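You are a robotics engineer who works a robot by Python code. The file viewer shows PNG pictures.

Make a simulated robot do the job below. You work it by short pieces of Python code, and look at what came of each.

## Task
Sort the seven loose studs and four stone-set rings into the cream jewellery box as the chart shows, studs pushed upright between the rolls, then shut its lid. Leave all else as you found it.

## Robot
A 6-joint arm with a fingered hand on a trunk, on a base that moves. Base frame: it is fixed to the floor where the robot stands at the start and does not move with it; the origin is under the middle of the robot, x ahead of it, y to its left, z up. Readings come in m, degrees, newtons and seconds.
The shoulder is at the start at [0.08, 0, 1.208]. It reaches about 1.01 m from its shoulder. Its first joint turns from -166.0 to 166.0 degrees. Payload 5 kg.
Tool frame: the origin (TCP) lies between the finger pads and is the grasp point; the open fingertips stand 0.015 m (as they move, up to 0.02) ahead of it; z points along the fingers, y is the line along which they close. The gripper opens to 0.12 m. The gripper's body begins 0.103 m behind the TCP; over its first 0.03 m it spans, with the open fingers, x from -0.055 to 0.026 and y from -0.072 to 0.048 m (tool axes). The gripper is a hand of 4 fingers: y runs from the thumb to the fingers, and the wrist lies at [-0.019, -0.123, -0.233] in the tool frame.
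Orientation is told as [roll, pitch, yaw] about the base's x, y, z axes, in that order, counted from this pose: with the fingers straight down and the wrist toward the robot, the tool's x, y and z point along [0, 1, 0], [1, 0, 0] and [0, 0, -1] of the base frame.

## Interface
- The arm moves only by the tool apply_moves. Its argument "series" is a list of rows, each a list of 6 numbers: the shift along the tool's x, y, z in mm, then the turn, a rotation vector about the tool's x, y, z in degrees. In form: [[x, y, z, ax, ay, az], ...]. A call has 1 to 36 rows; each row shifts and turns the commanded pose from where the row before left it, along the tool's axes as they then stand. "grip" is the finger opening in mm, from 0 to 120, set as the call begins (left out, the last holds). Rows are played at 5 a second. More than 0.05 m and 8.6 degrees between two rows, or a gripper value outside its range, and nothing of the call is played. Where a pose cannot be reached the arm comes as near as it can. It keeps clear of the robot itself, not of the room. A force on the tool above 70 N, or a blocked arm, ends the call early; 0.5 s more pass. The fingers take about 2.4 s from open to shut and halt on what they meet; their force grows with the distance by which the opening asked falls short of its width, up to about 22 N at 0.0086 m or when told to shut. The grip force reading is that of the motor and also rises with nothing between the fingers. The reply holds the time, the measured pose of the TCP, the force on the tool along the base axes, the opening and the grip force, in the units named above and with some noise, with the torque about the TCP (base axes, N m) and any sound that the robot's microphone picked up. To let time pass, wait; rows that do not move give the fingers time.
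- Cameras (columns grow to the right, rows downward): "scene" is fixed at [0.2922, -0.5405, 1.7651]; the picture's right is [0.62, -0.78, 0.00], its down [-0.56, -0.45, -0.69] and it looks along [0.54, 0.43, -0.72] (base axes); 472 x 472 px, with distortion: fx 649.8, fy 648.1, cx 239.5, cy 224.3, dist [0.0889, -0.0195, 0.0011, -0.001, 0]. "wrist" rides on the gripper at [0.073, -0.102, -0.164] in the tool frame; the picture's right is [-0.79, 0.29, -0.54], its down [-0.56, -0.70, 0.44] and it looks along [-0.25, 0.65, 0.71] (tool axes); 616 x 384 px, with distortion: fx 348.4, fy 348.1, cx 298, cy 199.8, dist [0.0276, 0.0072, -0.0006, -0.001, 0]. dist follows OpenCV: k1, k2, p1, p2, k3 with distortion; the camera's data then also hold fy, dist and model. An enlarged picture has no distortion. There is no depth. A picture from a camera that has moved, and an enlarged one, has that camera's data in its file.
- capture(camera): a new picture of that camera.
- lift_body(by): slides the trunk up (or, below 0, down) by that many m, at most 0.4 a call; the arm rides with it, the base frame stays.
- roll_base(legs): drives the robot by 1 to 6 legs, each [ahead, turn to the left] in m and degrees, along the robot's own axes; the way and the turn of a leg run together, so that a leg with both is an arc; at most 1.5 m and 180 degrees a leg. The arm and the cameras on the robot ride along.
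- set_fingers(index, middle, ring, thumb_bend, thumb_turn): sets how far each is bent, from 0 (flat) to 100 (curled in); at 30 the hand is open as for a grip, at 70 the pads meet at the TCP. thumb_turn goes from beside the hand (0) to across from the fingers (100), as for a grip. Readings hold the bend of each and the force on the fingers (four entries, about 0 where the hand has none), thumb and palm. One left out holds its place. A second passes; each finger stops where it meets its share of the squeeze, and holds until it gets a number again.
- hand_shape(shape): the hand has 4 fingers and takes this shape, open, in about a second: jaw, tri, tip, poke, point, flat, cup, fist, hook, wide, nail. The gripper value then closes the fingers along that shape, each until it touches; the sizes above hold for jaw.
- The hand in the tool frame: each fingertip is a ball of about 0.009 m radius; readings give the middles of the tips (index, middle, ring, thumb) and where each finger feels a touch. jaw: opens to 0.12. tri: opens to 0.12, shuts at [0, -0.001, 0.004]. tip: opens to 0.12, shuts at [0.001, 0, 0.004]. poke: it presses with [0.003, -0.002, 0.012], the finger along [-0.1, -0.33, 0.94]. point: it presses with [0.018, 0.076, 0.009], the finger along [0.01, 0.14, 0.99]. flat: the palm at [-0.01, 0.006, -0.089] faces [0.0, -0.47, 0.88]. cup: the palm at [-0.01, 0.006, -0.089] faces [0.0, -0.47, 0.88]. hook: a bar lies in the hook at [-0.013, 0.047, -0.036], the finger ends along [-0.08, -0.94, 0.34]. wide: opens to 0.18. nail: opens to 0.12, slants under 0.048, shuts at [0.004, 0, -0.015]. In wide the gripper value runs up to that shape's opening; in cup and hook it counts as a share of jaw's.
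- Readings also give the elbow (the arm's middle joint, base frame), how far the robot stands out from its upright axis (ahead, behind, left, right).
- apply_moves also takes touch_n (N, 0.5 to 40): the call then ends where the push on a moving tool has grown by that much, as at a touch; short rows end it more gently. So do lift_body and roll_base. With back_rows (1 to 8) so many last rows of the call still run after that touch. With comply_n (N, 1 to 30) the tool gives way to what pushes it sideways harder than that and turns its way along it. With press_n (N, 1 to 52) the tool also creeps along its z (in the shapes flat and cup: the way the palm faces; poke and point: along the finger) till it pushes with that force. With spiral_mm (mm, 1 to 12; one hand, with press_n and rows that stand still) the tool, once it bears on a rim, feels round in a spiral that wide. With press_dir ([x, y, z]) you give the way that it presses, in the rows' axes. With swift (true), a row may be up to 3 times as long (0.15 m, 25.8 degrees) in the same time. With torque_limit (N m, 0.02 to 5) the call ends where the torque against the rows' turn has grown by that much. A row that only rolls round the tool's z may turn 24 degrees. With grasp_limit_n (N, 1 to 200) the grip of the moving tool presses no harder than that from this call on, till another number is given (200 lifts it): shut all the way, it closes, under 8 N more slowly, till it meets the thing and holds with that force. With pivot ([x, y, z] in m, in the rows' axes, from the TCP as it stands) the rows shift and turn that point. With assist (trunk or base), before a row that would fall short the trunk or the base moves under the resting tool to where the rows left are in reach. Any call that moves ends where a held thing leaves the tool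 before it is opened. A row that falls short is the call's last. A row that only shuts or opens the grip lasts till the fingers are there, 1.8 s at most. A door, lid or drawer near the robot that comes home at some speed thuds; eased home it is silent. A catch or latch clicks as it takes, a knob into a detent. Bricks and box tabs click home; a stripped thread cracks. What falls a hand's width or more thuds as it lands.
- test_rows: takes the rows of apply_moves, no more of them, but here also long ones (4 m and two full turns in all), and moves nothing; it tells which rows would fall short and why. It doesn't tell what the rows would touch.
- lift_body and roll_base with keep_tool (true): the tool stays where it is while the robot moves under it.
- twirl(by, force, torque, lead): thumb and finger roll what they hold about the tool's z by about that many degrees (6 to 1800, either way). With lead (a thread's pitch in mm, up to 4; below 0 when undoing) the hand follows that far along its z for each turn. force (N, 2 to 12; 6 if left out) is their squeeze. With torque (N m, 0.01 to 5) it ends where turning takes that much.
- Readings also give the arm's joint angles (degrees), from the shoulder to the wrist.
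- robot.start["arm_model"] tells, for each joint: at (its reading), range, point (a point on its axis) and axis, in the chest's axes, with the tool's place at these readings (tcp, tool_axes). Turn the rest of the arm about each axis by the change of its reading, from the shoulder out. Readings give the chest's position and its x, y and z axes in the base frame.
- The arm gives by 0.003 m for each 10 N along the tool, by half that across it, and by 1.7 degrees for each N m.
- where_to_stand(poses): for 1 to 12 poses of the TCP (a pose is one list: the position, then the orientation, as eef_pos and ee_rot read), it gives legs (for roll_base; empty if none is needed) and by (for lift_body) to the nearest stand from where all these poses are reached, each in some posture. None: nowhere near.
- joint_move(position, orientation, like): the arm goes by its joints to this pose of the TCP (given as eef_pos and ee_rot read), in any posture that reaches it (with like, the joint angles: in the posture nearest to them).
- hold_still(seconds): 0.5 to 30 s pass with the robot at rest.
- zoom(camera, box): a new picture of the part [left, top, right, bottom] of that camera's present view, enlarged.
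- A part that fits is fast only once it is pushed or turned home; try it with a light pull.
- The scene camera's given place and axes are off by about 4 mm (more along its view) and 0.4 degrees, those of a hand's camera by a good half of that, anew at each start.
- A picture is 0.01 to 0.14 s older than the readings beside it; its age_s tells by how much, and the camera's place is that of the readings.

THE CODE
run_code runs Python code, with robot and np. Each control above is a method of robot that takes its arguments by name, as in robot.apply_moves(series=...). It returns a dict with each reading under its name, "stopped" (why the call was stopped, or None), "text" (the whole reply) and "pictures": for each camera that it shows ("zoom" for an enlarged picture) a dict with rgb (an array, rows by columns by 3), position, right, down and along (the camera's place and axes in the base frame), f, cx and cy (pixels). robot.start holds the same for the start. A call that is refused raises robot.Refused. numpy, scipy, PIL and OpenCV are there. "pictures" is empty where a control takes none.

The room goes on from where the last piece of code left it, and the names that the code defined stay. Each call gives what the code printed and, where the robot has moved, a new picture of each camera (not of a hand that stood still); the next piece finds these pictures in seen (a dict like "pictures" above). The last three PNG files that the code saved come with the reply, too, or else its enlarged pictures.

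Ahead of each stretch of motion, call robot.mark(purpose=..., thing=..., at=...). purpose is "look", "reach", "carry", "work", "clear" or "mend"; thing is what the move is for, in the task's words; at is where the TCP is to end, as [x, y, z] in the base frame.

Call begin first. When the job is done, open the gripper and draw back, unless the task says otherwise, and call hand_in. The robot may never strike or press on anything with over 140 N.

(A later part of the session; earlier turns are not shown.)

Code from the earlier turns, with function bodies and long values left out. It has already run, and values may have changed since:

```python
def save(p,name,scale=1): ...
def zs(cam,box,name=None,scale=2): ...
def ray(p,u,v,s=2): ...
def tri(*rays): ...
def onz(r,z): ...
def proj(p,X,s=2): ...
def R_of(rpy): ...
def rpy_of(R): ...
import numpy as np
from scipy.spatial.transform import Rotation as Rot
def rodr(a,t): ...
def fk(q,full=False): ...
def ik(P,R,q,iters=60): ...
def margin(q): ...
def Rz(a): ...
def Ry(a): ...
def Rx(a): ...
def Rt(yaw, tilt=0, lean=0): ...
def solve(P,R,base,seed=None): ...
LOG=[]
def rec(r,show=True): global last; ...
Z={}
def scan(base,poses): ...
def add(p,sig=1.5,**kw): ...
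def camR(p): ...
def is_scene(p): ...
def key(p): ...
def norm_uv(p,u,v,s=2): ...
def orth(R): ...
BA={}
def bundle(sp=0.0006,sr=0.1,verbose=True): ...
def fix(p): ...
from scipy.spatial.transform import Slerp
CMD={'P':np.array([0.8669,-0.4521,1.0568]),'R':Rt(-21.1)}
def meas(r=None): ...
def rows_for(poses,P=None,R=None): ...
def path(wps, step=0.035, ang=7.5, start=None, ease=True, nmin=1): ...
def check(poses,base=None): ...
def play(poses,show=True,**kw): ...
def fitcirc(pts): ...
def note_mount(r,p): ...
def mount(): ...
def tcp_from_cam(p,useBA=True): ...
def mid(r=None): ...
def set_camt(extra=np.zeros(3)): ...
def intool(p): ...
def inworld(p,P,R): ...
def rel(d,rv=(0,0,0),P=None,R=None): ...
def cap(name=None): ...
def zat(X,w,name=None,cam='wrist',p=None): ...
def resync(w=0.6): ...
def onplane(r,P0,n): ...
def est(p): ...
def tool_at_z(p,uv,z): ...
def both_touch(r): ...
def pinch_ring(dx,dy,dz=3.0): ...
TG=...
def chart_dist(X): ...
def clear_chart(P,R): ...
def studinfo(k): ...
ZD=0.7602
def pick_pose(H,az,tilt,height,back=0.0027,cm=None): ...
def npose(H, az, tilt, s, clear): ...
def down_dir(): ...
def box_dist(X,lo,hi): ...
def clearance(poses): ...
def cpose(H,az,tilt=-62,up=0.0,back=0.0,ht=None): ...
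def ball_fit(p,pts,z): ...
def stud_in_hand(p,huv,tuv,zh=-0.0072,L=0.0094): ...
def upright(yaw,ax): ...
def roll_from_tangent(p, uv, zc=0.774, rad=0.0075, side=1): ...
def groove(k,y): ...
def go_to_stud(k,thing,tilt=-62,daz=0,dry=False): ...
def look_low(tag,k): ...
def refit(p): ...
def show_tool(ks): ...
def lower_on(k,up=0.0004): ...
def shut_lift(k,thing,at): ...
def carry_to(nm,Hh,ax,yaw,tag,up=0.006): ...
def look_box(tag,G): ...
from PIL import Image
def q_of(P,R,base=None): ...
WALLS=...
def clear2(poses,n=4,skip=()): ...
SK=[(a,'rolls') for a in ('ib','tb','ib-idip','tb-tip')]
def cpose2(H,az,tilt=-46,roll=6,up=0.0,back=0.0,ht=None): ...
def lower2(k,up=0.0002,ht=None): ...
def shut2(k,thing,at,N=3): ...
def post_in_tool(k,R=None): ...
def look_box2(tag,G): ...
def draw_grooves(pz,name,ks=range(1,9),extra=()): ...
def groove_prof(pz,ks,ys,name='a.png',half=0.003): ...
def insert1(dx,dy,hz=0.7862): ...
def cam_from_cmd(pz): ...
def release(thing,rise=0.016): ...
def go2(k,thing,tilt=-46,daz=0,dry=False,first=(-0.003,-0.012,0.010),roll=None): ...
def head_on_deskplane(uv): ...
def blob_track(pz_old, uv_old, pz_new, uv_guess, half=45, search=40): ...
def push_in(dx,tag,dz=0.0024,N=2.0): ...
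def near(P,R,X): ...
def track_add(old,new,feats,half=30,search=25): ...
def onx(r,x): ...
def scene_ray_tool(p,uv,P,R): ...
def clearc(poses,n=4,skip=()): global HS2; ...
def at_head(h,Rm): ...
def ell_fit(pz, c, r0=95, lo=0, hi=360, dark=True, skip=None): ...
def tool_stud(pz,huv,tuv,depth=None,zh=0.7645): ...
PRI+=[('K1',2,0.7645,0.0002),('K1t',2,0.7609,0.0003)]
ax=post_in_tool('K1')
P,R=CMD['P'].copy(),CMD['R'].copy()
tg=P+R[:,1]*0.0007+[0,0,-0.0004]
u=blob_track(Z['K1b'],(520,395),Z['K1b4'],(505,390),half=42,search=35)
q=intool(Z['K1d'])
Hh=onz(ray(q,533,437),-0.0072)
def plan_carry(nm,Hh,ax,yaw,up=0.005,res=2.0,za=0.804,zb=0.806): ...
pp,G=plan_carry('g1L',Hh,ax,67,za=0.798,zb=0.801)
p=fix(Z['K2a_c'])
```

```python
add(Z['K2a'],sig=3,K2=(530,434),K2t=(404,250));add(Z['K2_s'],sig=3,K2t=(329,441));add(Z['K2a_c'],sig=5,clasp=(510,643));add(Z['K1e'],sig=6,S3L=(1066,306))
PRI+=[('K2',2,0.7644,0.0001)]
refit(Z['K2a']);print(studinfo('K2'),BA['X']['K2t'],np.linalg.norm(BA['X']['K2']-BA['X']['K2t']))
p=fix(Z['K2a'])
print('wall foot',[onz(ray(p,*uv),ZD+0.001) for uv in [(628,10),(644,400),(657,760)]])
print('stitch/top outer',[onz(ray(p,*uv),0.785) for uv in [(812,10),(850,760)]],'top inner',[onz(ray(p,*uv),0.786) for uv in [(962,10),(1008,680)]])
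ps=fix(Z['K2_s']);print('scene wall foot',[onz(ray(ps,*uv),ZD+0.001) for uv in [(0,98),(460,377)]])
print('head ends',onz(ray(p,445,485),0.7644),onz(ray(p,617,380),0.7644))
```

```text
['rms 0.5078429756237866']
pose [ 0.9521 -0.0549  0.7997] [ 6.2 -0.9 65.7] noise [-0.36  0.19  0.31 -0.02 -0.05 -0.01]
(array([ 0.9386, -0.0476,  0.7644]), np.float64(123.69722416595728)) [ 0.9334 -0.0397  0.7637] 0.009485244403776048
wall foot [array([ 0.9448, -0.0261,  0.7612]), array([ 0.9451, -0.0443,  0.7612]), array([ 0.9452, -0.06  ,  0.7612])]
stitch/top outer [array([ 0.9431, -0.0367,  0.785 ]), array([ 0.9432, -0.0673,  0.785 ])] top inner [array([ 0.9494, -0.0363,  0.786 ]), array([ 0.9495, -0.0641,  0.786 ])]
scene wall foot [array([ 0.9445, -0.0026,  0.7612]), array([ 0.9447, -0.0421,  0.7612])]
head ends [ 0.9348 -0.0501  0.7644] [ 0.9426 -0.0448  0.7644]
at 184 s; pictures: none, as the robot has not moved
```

```python
WALLS['front']=([0.9445,-0.2125,0.76],[0.9497,0.002,0.787])
NM=np.array([0.0042,-0.0007,-0.0071])   # middle of the nail edges
def rolled(yaw,tilt,roll):
    a=np.radians(yaw-90);h=np.array([np.cos(a),np.sin(a),0])
    return Rot.from_rotvec(h*np.radians(roll)).as_matrix()@Rt(yaw,tilt)
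K2=BA['X']['K2'];C2=np.array([K2[0]-0.003,K2[1]+0.0024,ZD+0.0040])
Rg=rolled(90,-30,1.0);tg=C2-Rg@NM
print('final',clear2([(tg,Rg)],7),q_of(tg,Rg))
for nm,c in (('index corner',[0.0085,0.010,-0.0057]),('thumb corner',[0.0095,-0.011,-0.0069])): print(nm,(tg+Rg@c)[2]-ZD)
P,R=CMD['P'],CMD['R'];sl=Slerp([0,1],Rot.from_matrix([R,Rg]))
pp=path([(tg+[0.004,-0.004,0.034],sl(0.55).as_matrix()),(tg+[-0.002,0,0.021],sl(0.95).as_matrix()),(tg+[-0.001,0,0.010],Rg)],step=0.012,ang=7.4)
print(len(pp),check(pp),clear2(pp,5))
robot.mark(purpose='mend',thing='black stud',at=[round(float(v),4) for v in tg])
r=play(pp,grip=14);cap()
Z['K2b']=zs('wrist',[245,225,355,295],'a.png')
Z['K2b_s']=zat(K2,40,'b.png',cam='scene')
p=fix(Z['K2b']);print({f:np.round(proj(p,BA['X'][f])) for f in ['K2','K2t','clasp']})
```

```text
final [('ib/desk', 1.7), ('tb/desk', 3.0), ('mpip/front', 3.8), ('mpip/left', 3.8), ('tb/front', 3.9), ('ib/front', 4.0), ('ib-idip/desk', 4.0)] ([-26.0, 7.0, 92.0, 38.0, -71.0, -99.0], 44)
index corner 0.0008248172988035707
thumb corner 0.0009974651207473872
8 ('margin 26, max step 7', array([-26.,   7.,  94.,  38., -72., -98.])) [('tb/front', 4.9), ('ib/front', 5.0), ('tb-tip/front', 5.2), ('tip/front', 5.9), ('ib-idip/front', 6.1)]
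t 186.3 rows 8 stop None pos [0.9413, -0.0444, 0.7693] err mm [-0.5 -0.  -0.9] deg [-0.3  0.1  0.1] F [0.6, -0.3, 0.2] open 0.0137 ff [0.0, 0.0, 0.0, 0.1, 0.0, 0.1] chest z 1.3523
  tips [0.0044, 0.016, -0.0146] [0.0019, -0.0172, -0.0165] {"joints allow a turn about the tool's z of": [60.0, -100.0], 'stops so far': 1}
{'K2': array([384., 537.]), 'K2t': array([376., 354.]), 'clasp': array([ 259., 1805.])}
at 186 s; pictures: scene, wrist, a.png, b.png
```

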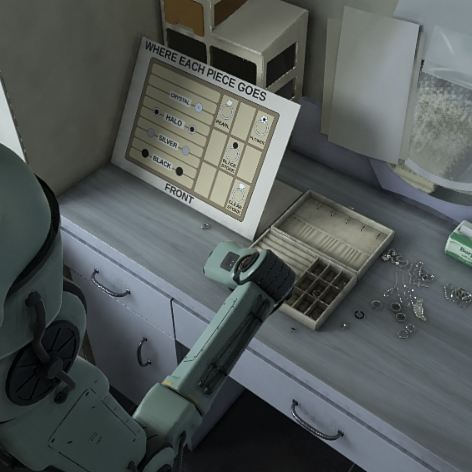

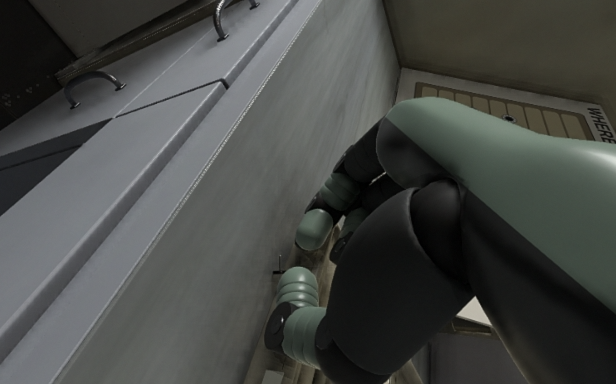

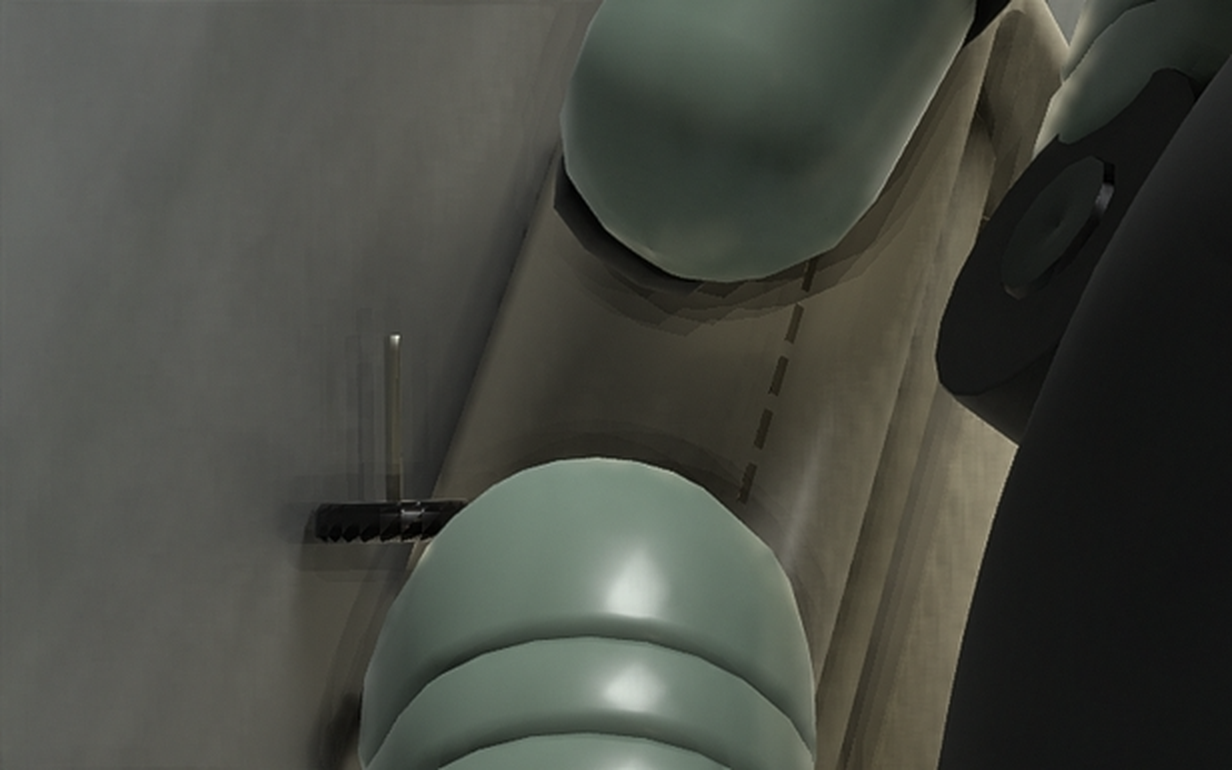

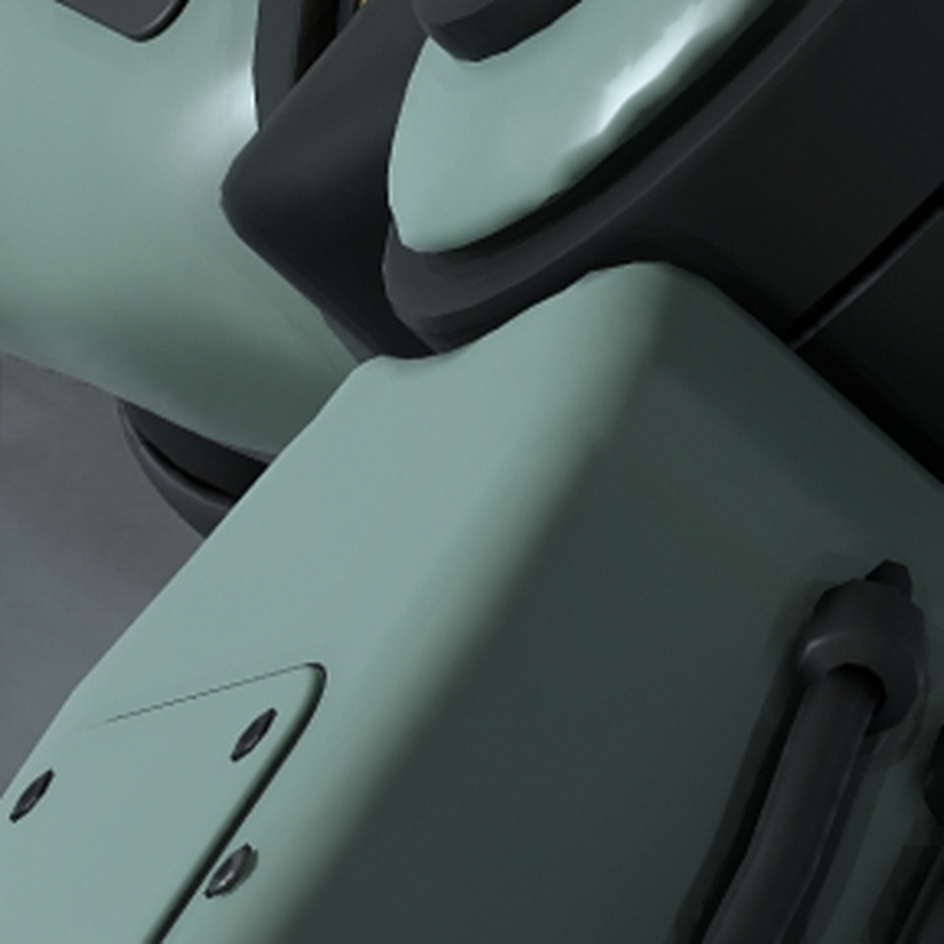

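```python
add(Z['K2b'],sig=3,K2=(397,522),K2t=(395,337))
Z['K2b_c']=zs('wrist',[230,330,320,384],'a.png');print(proj(fix(Z['K2b_c']),BA['X']['clasp']))
refit(Z['K2b']);print(studinfo('K2'),BA['X']['K2t'])
p=fix(Z['K2b']);print('wall foot',[onz(ray(p,*uv),ZD+0.001) for uv in [(543,187),(436,490)]])
K2=BA['X']['K2'];C2=np.array([K2[0]-0.003,K2[1]+0.0024,ZD+0.0040]);tg=C2-CMD['R']@NM;print((tg-CMD['P'])*1e3)
q=intool(Z['K2b']);print('aim head',proj(q,CMD['R'].T@(K2-tg)),'tip',proj(q,CMD['R'].T@(BA['X']['K2t']-tg)),CMD['R'].T@(K2-tg),CMD['R'].T@(BA['X']['K2t']-tg))
```

```text
[511.4949 835.3302]
['rms 0.5074664847371787']
pose [ 0.9424 -0.044   0.7703] [-29.9  -0.8  90.1] noise [-0.46  0.54 -0.08 -0.05 -0.04  0.  ]
(array([ 0.9386, -0.0475,  0.7644]), np.float64(125.86241954467826)) [ 0.933  -0.0399  0.7643]
wall foot [array([ 0.9445, -0.0201,  0.7612]), array([ 0.9449, -0.041 ,  0.7612])]
[  0.3066  -0.2898 -10.1983]
aim head [565.225  510.8571] tip [561.185  323.1288] [ 0.0015 -0.0031 -0.0058] [ 0.0064  0.0045 -0.0084]
at 186 s; pictures: a.png
```

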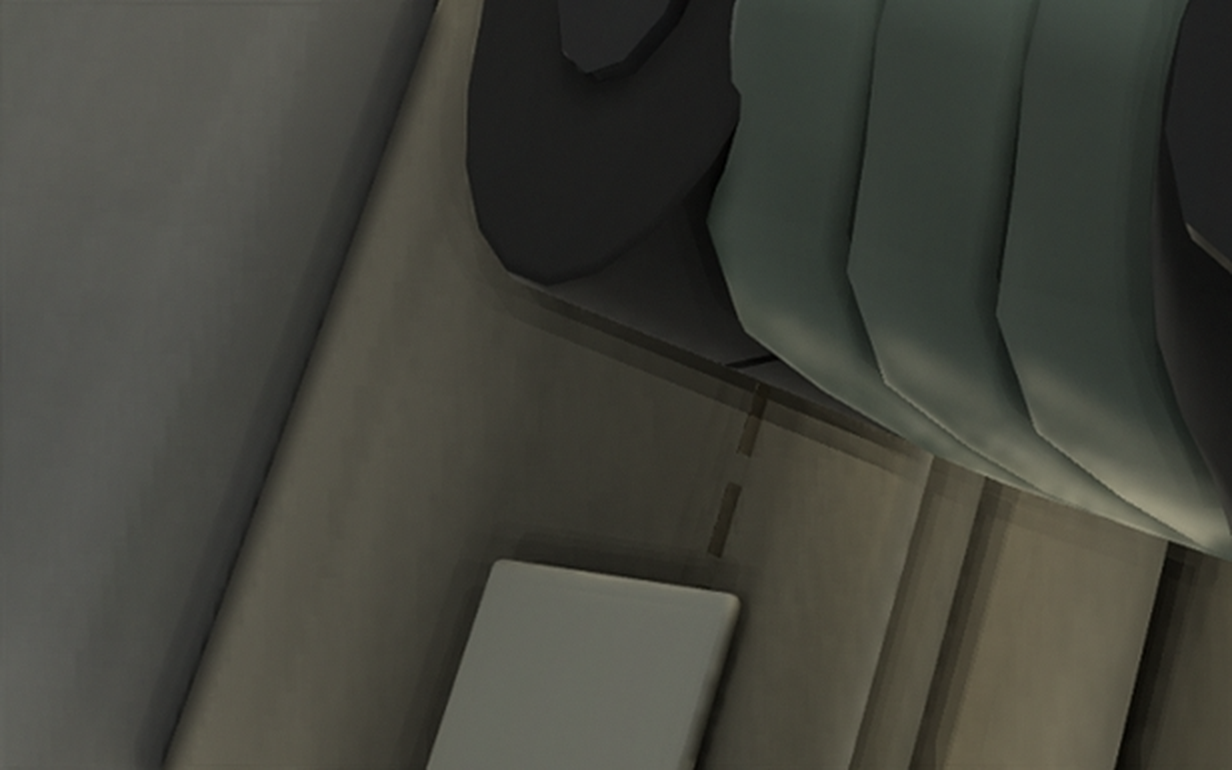

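```python
Pc,Rc=CMD['P'].copy(),CMD['R'].copy();d=tg-Pc+[0,0,-0.0002]
r=play([(Pc+d*[f,f,g],Rc) for f,g in ((0.8,0.3),(1,0.65),(1,0.92),(1,1),(1,1))]);cap()
Z['K2c']=zs('wrist',[245,225,355,295],'a.png')
print(tcp_from_cam(Z['K2c'])[0],CMD['P'])
```

```text
t 187.3 rows 5 stop None pos [0.9423, -0.0455, 0.7593] err mm [-0.4 -1.2 -0.6] deg [-0.04  0.08 -0.2 ] F [-0.2, -0.3, 0.2] open 0.0143 ff [1.0, 0.0, 0.0, 0.0, 0.0, 0.0] chest z 1.3523
  tips [0.0044, 0.016, -0.0146] [0.0019, -0.0172, -0.0165] {'touch': [[0.0091, 0.0111, -0.0064], None, None, None], "joints allow a turn about the tool's z of": [60.0, -100.0], 'stops so far': 1}
[ 0.9433 -0.045   0.7603] [ 0.9427 -0.0443  0.7599]
at 187 s; pictures: scene, wrist, a.png
```

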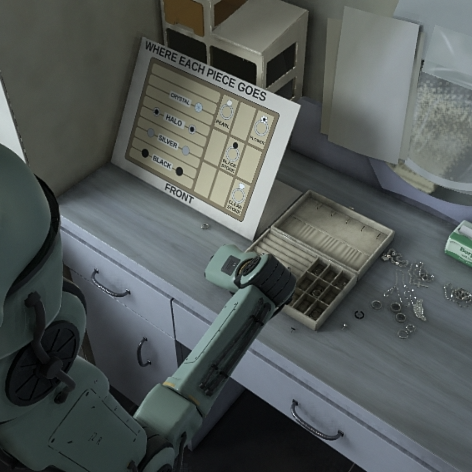

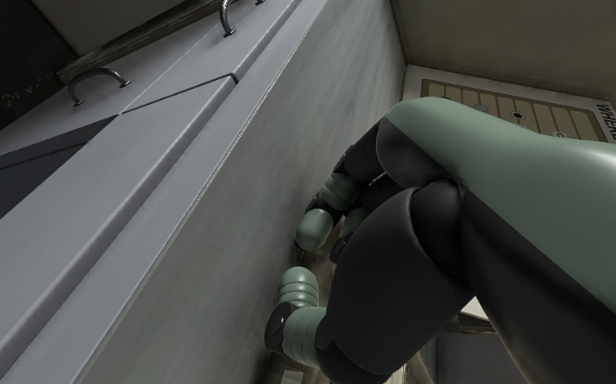

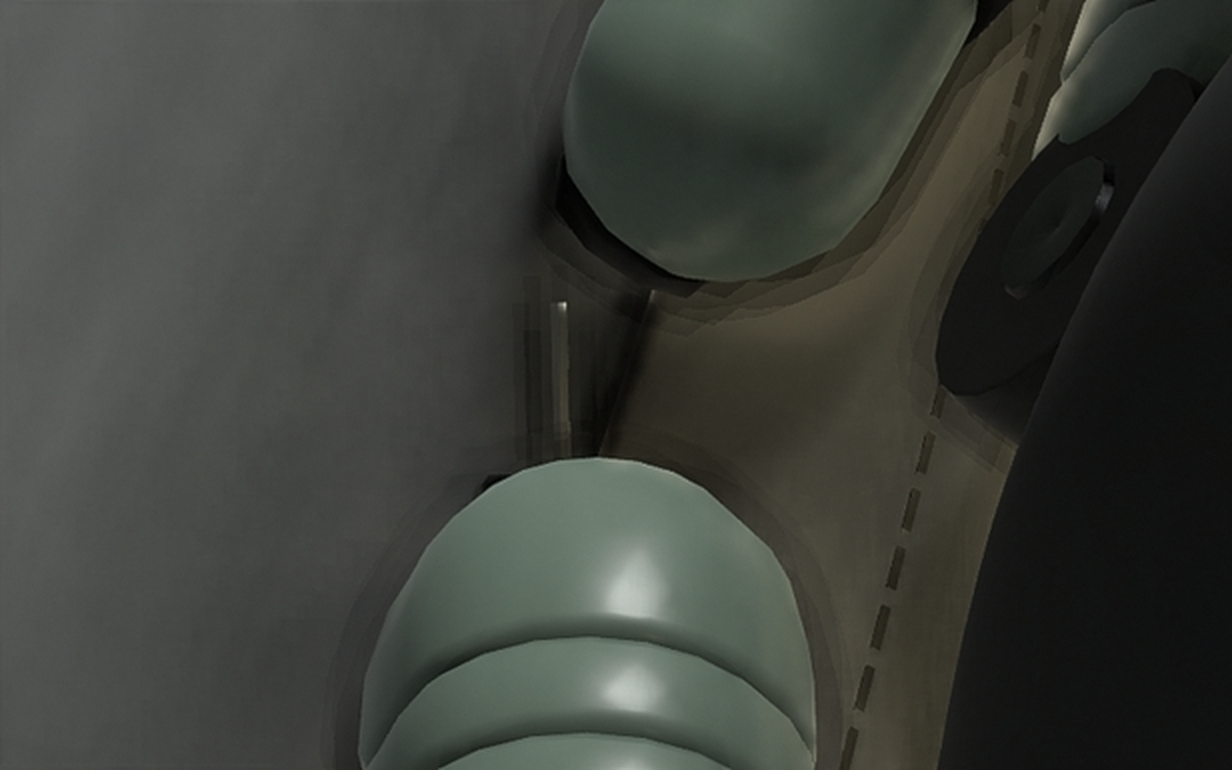

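```python
P,R=CMD['P'].copy(),CMD['R'].copy();tg=P+[0,0.0009,0.0004]
r=play([(tg,R)]*6,grip=0,grasp_limit_n=4);cap()
Z['K2d']=zs('wrist',[245,225,355,295],'a.png')
```

```text
t 189.3 rows 6 stop None pos [0.942, -0.0455, 0.7596] err mm [-0.7 -2.1 -0.7] deg [-0.04  0.08 -0.2 ] F [0.5, -0.2, 1.7] open 0.0 ff [5.9, 0.0, 0.1, 0.1, 3.3, 0.0] chest z 1.3523
  tips [0.0049, 0.0092, -0.0152] [0.0026, -0.0102, -0.0169] {'mean force': [0.42, 0.08, 2.09], 'touch': [[0.0068, 0.0045, -0.0067], None, None, [0.0067, -0.0039, -0.0081]], "joints allow a turn about the tool's z of": [60.0, -100.0], 'stops so far': 1}
at 189 s; pictures: scene, wrist, a.png
```

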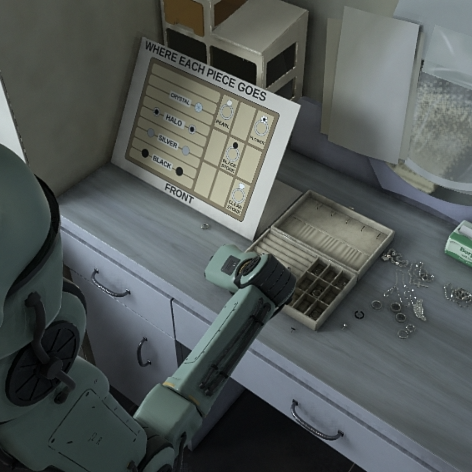

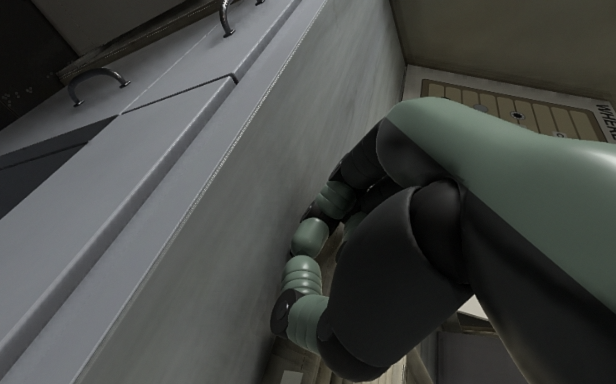

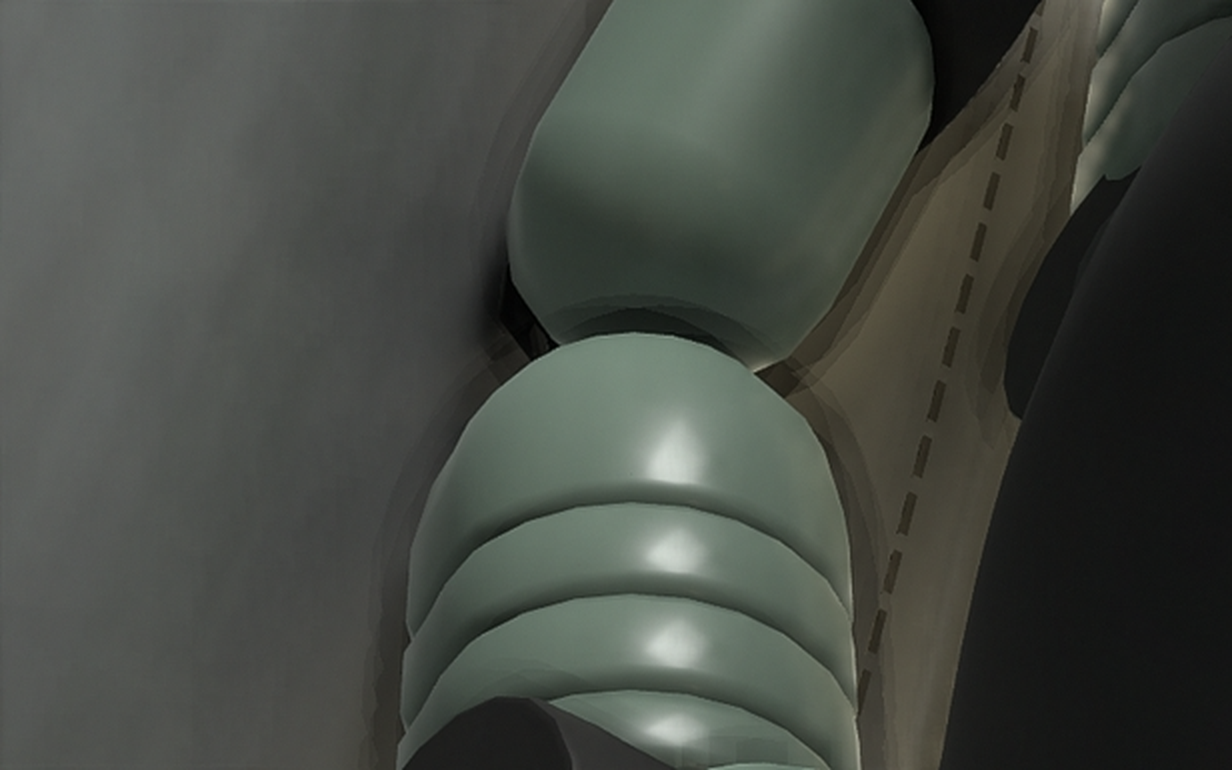

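```python
z=robot.zoom(camera='wrist',box=[272,240,320,270])['pictures']['zoom'];Z['K2d2']=z
im=np.clip(255*(z['rgb']/255.*2.2)**0.6,0,255).astype(np.uint8);Image.fromarray(im).resize((im.shape[1]*2,im.shape[0]*2),Image.BICUBIC).save('a.png')
```

```text
at 189 s; pictures: a.png
```

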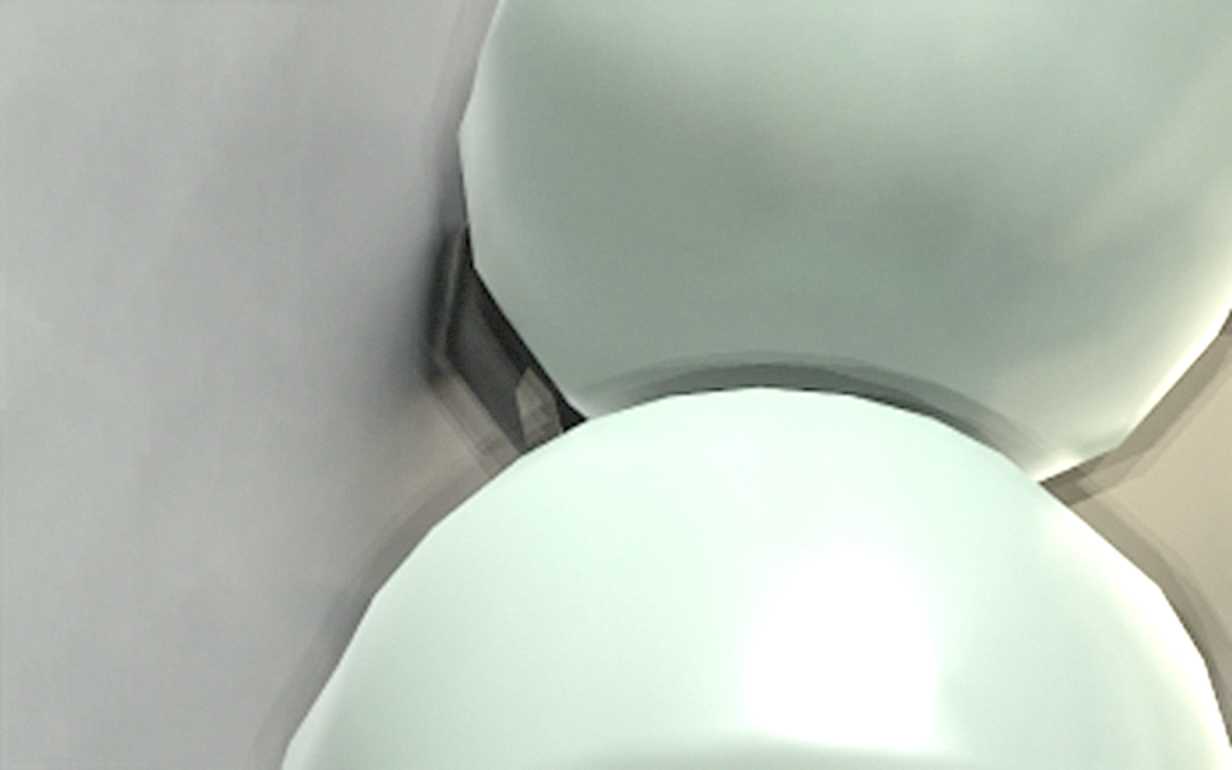

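```python
P,R=CMD['P'].copy(),CMD['R'].copy()
robot.mark(purpose='mend',thing='black stud',at=[round(float(v),4) for v in P+[-0.024,0,0.003]])
r=play([(P+[-0.024*f,0,dz],R) for f,dz in ((0.03,0.0015),(0.25,0.0025),(0.6,0.003),(0.9,0.003),(1,0.003))]);cap()
Z['K2e']=zs('wrist',[245,225,355,295],'a.png')
Z['K2e_s']=zat(P+[-0.015,0,0],50,'b.png',cam='scene')
```

```text
t 190.7 rows 5 stop None pos [0.9182, -0.0442, 0.7624] err mm [-0.5 -0.8 -0.9] deg [-0.04  0.08 -0.2 ] F [0.1, -0.2, 0.8] open 0.0 ff [2.7, 0.2, 0.0, 0.1, 1.8, 0.1] chest z 1.3523
  tips [0.0059, 0.0064, -0.0152] [0.0034, -0.0093, -0.0173] {'touch': [[0.008, 0.0002, -0.0093], None, None, [0.0071, -0.0016, -0.009]], "joints allow a turn about the tool's z of": [60.0, -100.0], 'stops so far': 1}
at 191 s; pictures: scene, wrist, a.png, b.png
```

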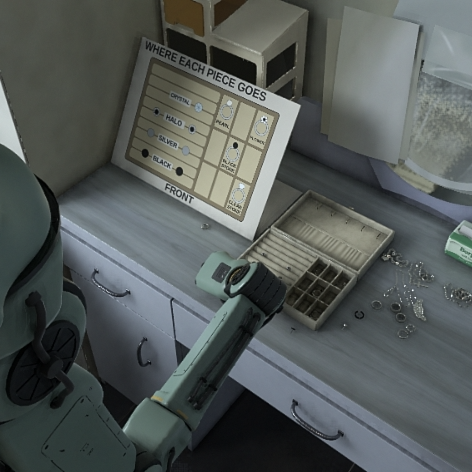

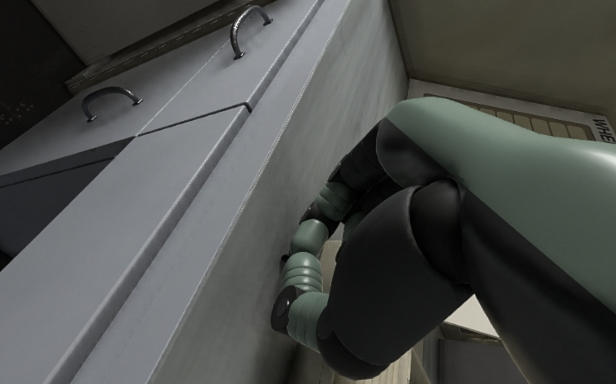

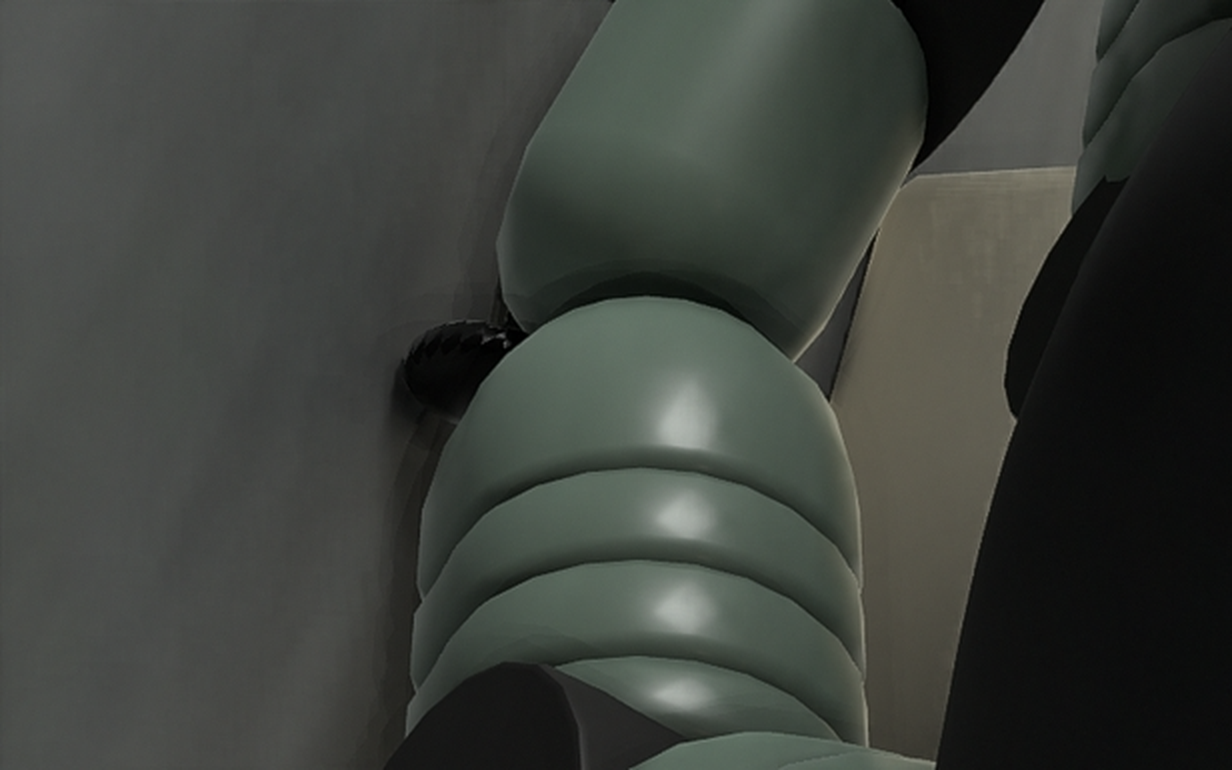

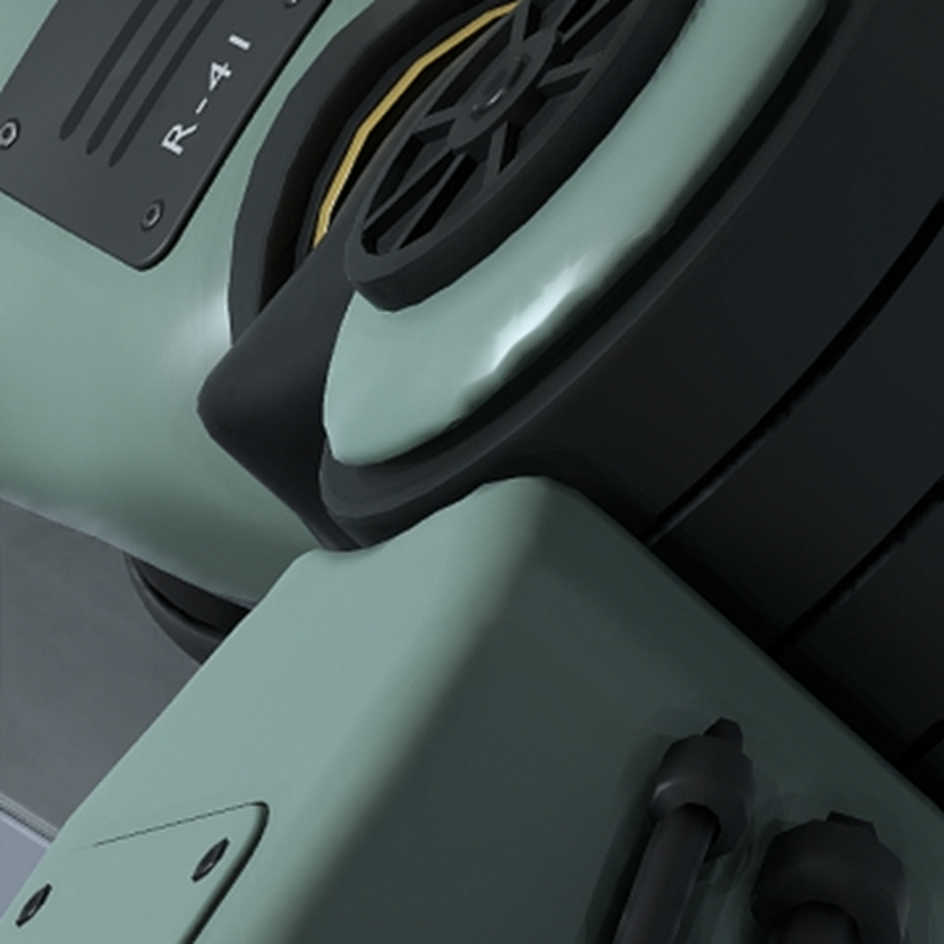

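```python
P,R=CMD['P'].copy(),CMD['R'].copy()
r=play([(P,R)]*4+[(P+[0,0,0.002],R),(P+[0.001,0,0.007],R),(P+[0.002,0,0.011],R)],grip=18);cap()
Z['K3a']=zs('wrist',[235,220,345,290],'a.png')
Z['K3a_c']=zs('wrist',[230,200,420,384],'b.png');p=fix(Z['K3a_c']);print({f:np.round(proj(p,BA['X'][f])) for f in ['clasp','FLtop_in','S3L']})
```

```text
t 193.6 rows 7 stop None pos [0.9188, -0.045, 0.7741] err mm [-1.9 -1.6 -0.2] deg [-0.04 -0.02 -0.2 ] F [-0.7, 0.7, 0.5] open 0.0166 ff [0.0, 0.0, 0.1, 0.0, 0.0, 0.0] chest z 1.3523
  tips [0.0042, 0.018, -0.0142] [0.0029, -0.0202, -0.0159] {"joints allow a turn about the tool's z of": [60.0, -100.0], 'stops so far': 1}
{'clasp': array([442., 861.]), 'FLtop_in': array([689., 202.]), 'S3L': array([730., 498.])}
at 194 s; pictures: scene, wrist, a.png, b.png
```

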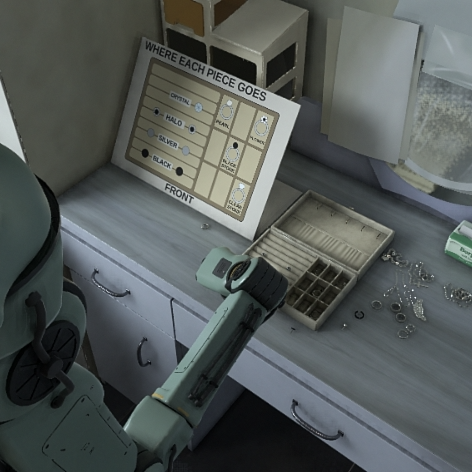

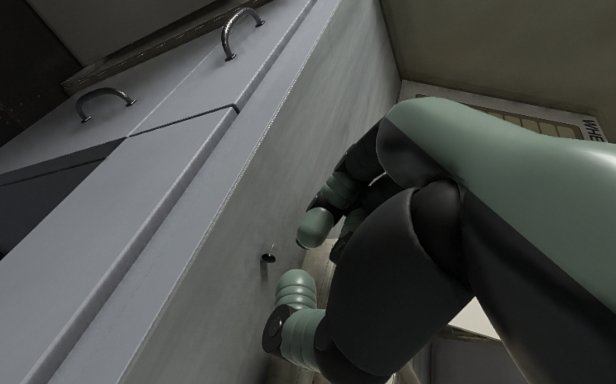

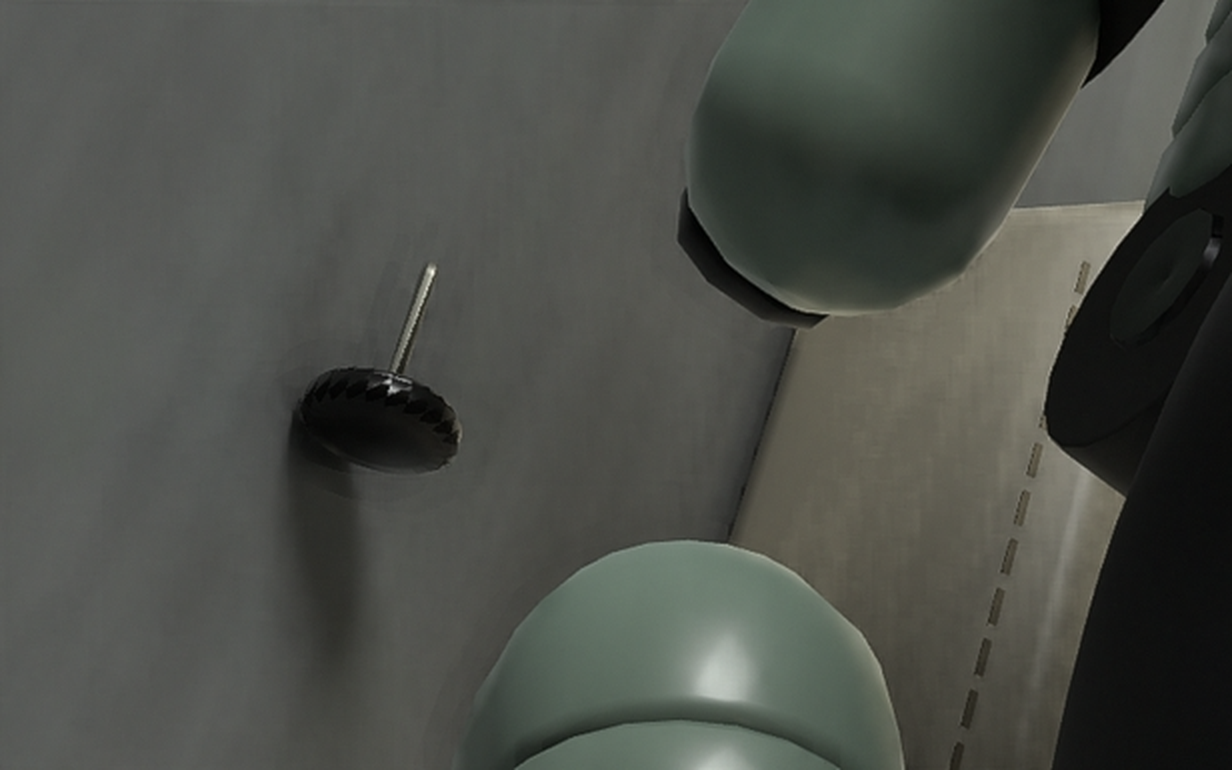

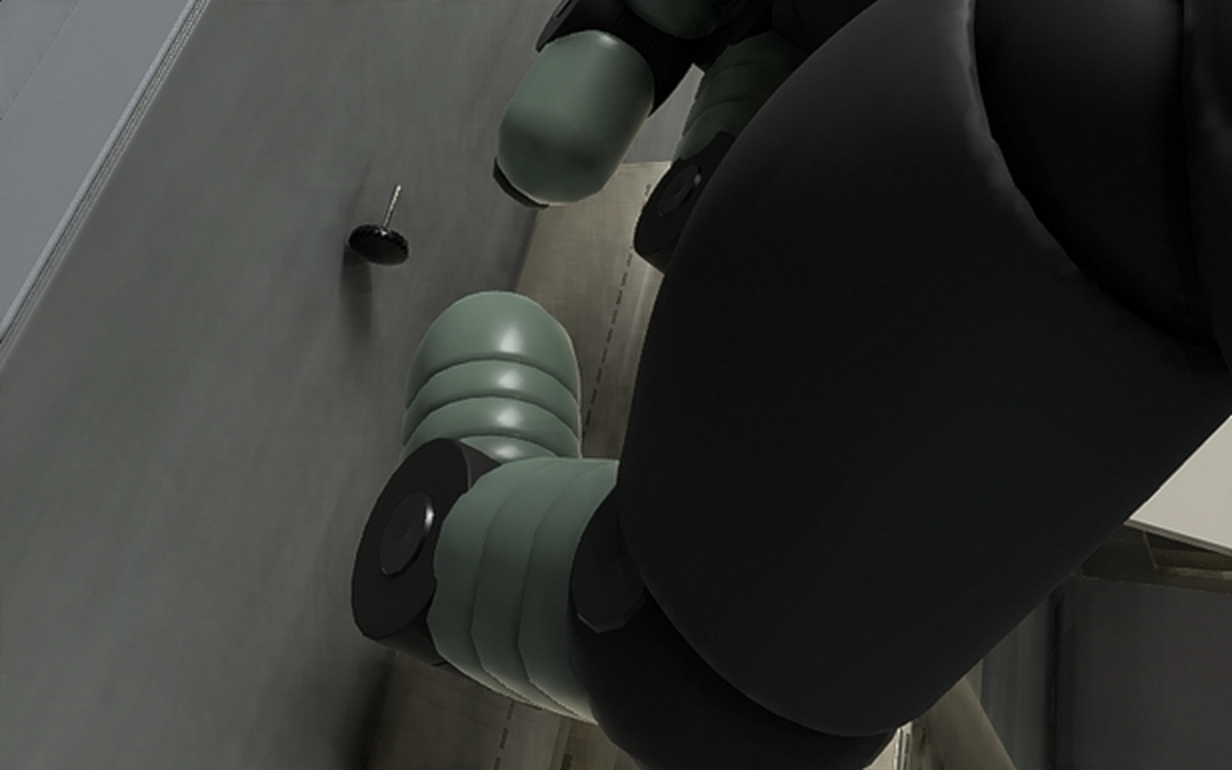

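```python
print(tcp_from_cam(Z['K3a'])[0],CMD['P'],meas()[0])
resync(0.6)
q=cam_from_cmd(Z['K3a'])
print('wall foot',[onz(ray(q,*uv),ZD+0.001) for uv in [(795,333),(729,538)]])
Hk=onz(ray(q,380,420),0.7644);Tk=onz(ray(q,431,267),0.7644);v=Tk-Hk
print(Hk,Tk,np.linalg.norm(v),np.degrees(np.arctan2(v[1],v[0])))
Tk2=onz(ray(q,431,267),0.7609);v=Tk2-Hk;print('if tipped',Tk2,np.linalg.norm(v),np.degrees(np.arctan2(v[1],v[0])))
print('width',0.0083/((Hk-q['position'])@q['along'])*q['f']*2)
```

```text
[ 0.9199 -0.0439  0.7742] [ 0.9207 -0.0434  0.7743] [ 0.9188 -0.045   0.7741]
wall foot [array([ 0.9442, -0.0093,  0.7612]), array([ 0.9443, -0.0249,  0.7612])]
[ 0.9066 -0.0444  0.7644] [ 0.9057 -0.035   0.7644] 0.009405575772038863 95.33258477183432
if tipped [ 0.9097 -0.0316  0.7609] 0.01360999017405127 76.36275384675908
width 160.69915591862284
at 194 s; pictures: none, as the robot has not moved
```

```python
import inspect
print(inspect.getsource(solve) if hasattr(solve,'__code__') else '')
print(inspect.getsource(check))
p=robot.capture(camera='wrist')['pictures']['wrist'];save(p,'a.png',2)
s=robot.capture(camera='scene')['pictures']['scene'];save(s,'b.png',2)
Z['K3b']=zs('wrist',[235,220,345,290],'c.png')
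print(last['joint angles'],last['fingertips'],last['opening'])
```

```text
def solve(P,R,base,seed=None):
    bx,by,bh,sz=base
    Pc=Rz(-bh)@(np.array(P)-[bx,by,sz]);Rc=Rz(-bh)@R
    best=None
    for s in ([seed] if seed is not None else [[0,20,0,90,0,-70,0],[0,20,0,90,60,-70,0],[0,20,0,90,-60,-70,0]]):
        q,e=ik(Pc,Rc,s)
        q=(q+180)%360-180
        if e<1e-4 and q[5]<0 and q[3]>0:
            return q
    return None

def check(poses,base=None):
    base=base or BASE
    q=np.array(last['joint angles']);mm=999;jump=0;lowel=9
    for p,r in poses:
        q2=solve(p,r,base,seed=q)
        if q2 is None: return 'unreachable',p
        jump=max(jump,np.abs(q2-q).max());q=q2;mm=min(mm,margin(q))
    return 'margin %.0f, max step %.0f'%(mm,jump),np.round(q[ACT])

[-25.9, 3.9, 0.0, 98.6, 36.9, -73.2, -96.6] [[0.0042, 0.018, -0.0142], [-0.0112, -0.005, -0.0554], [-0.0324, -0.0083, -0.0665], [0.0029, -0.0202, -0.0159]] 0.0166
at 194 s; pictures: a.png, b.png, c.png
```

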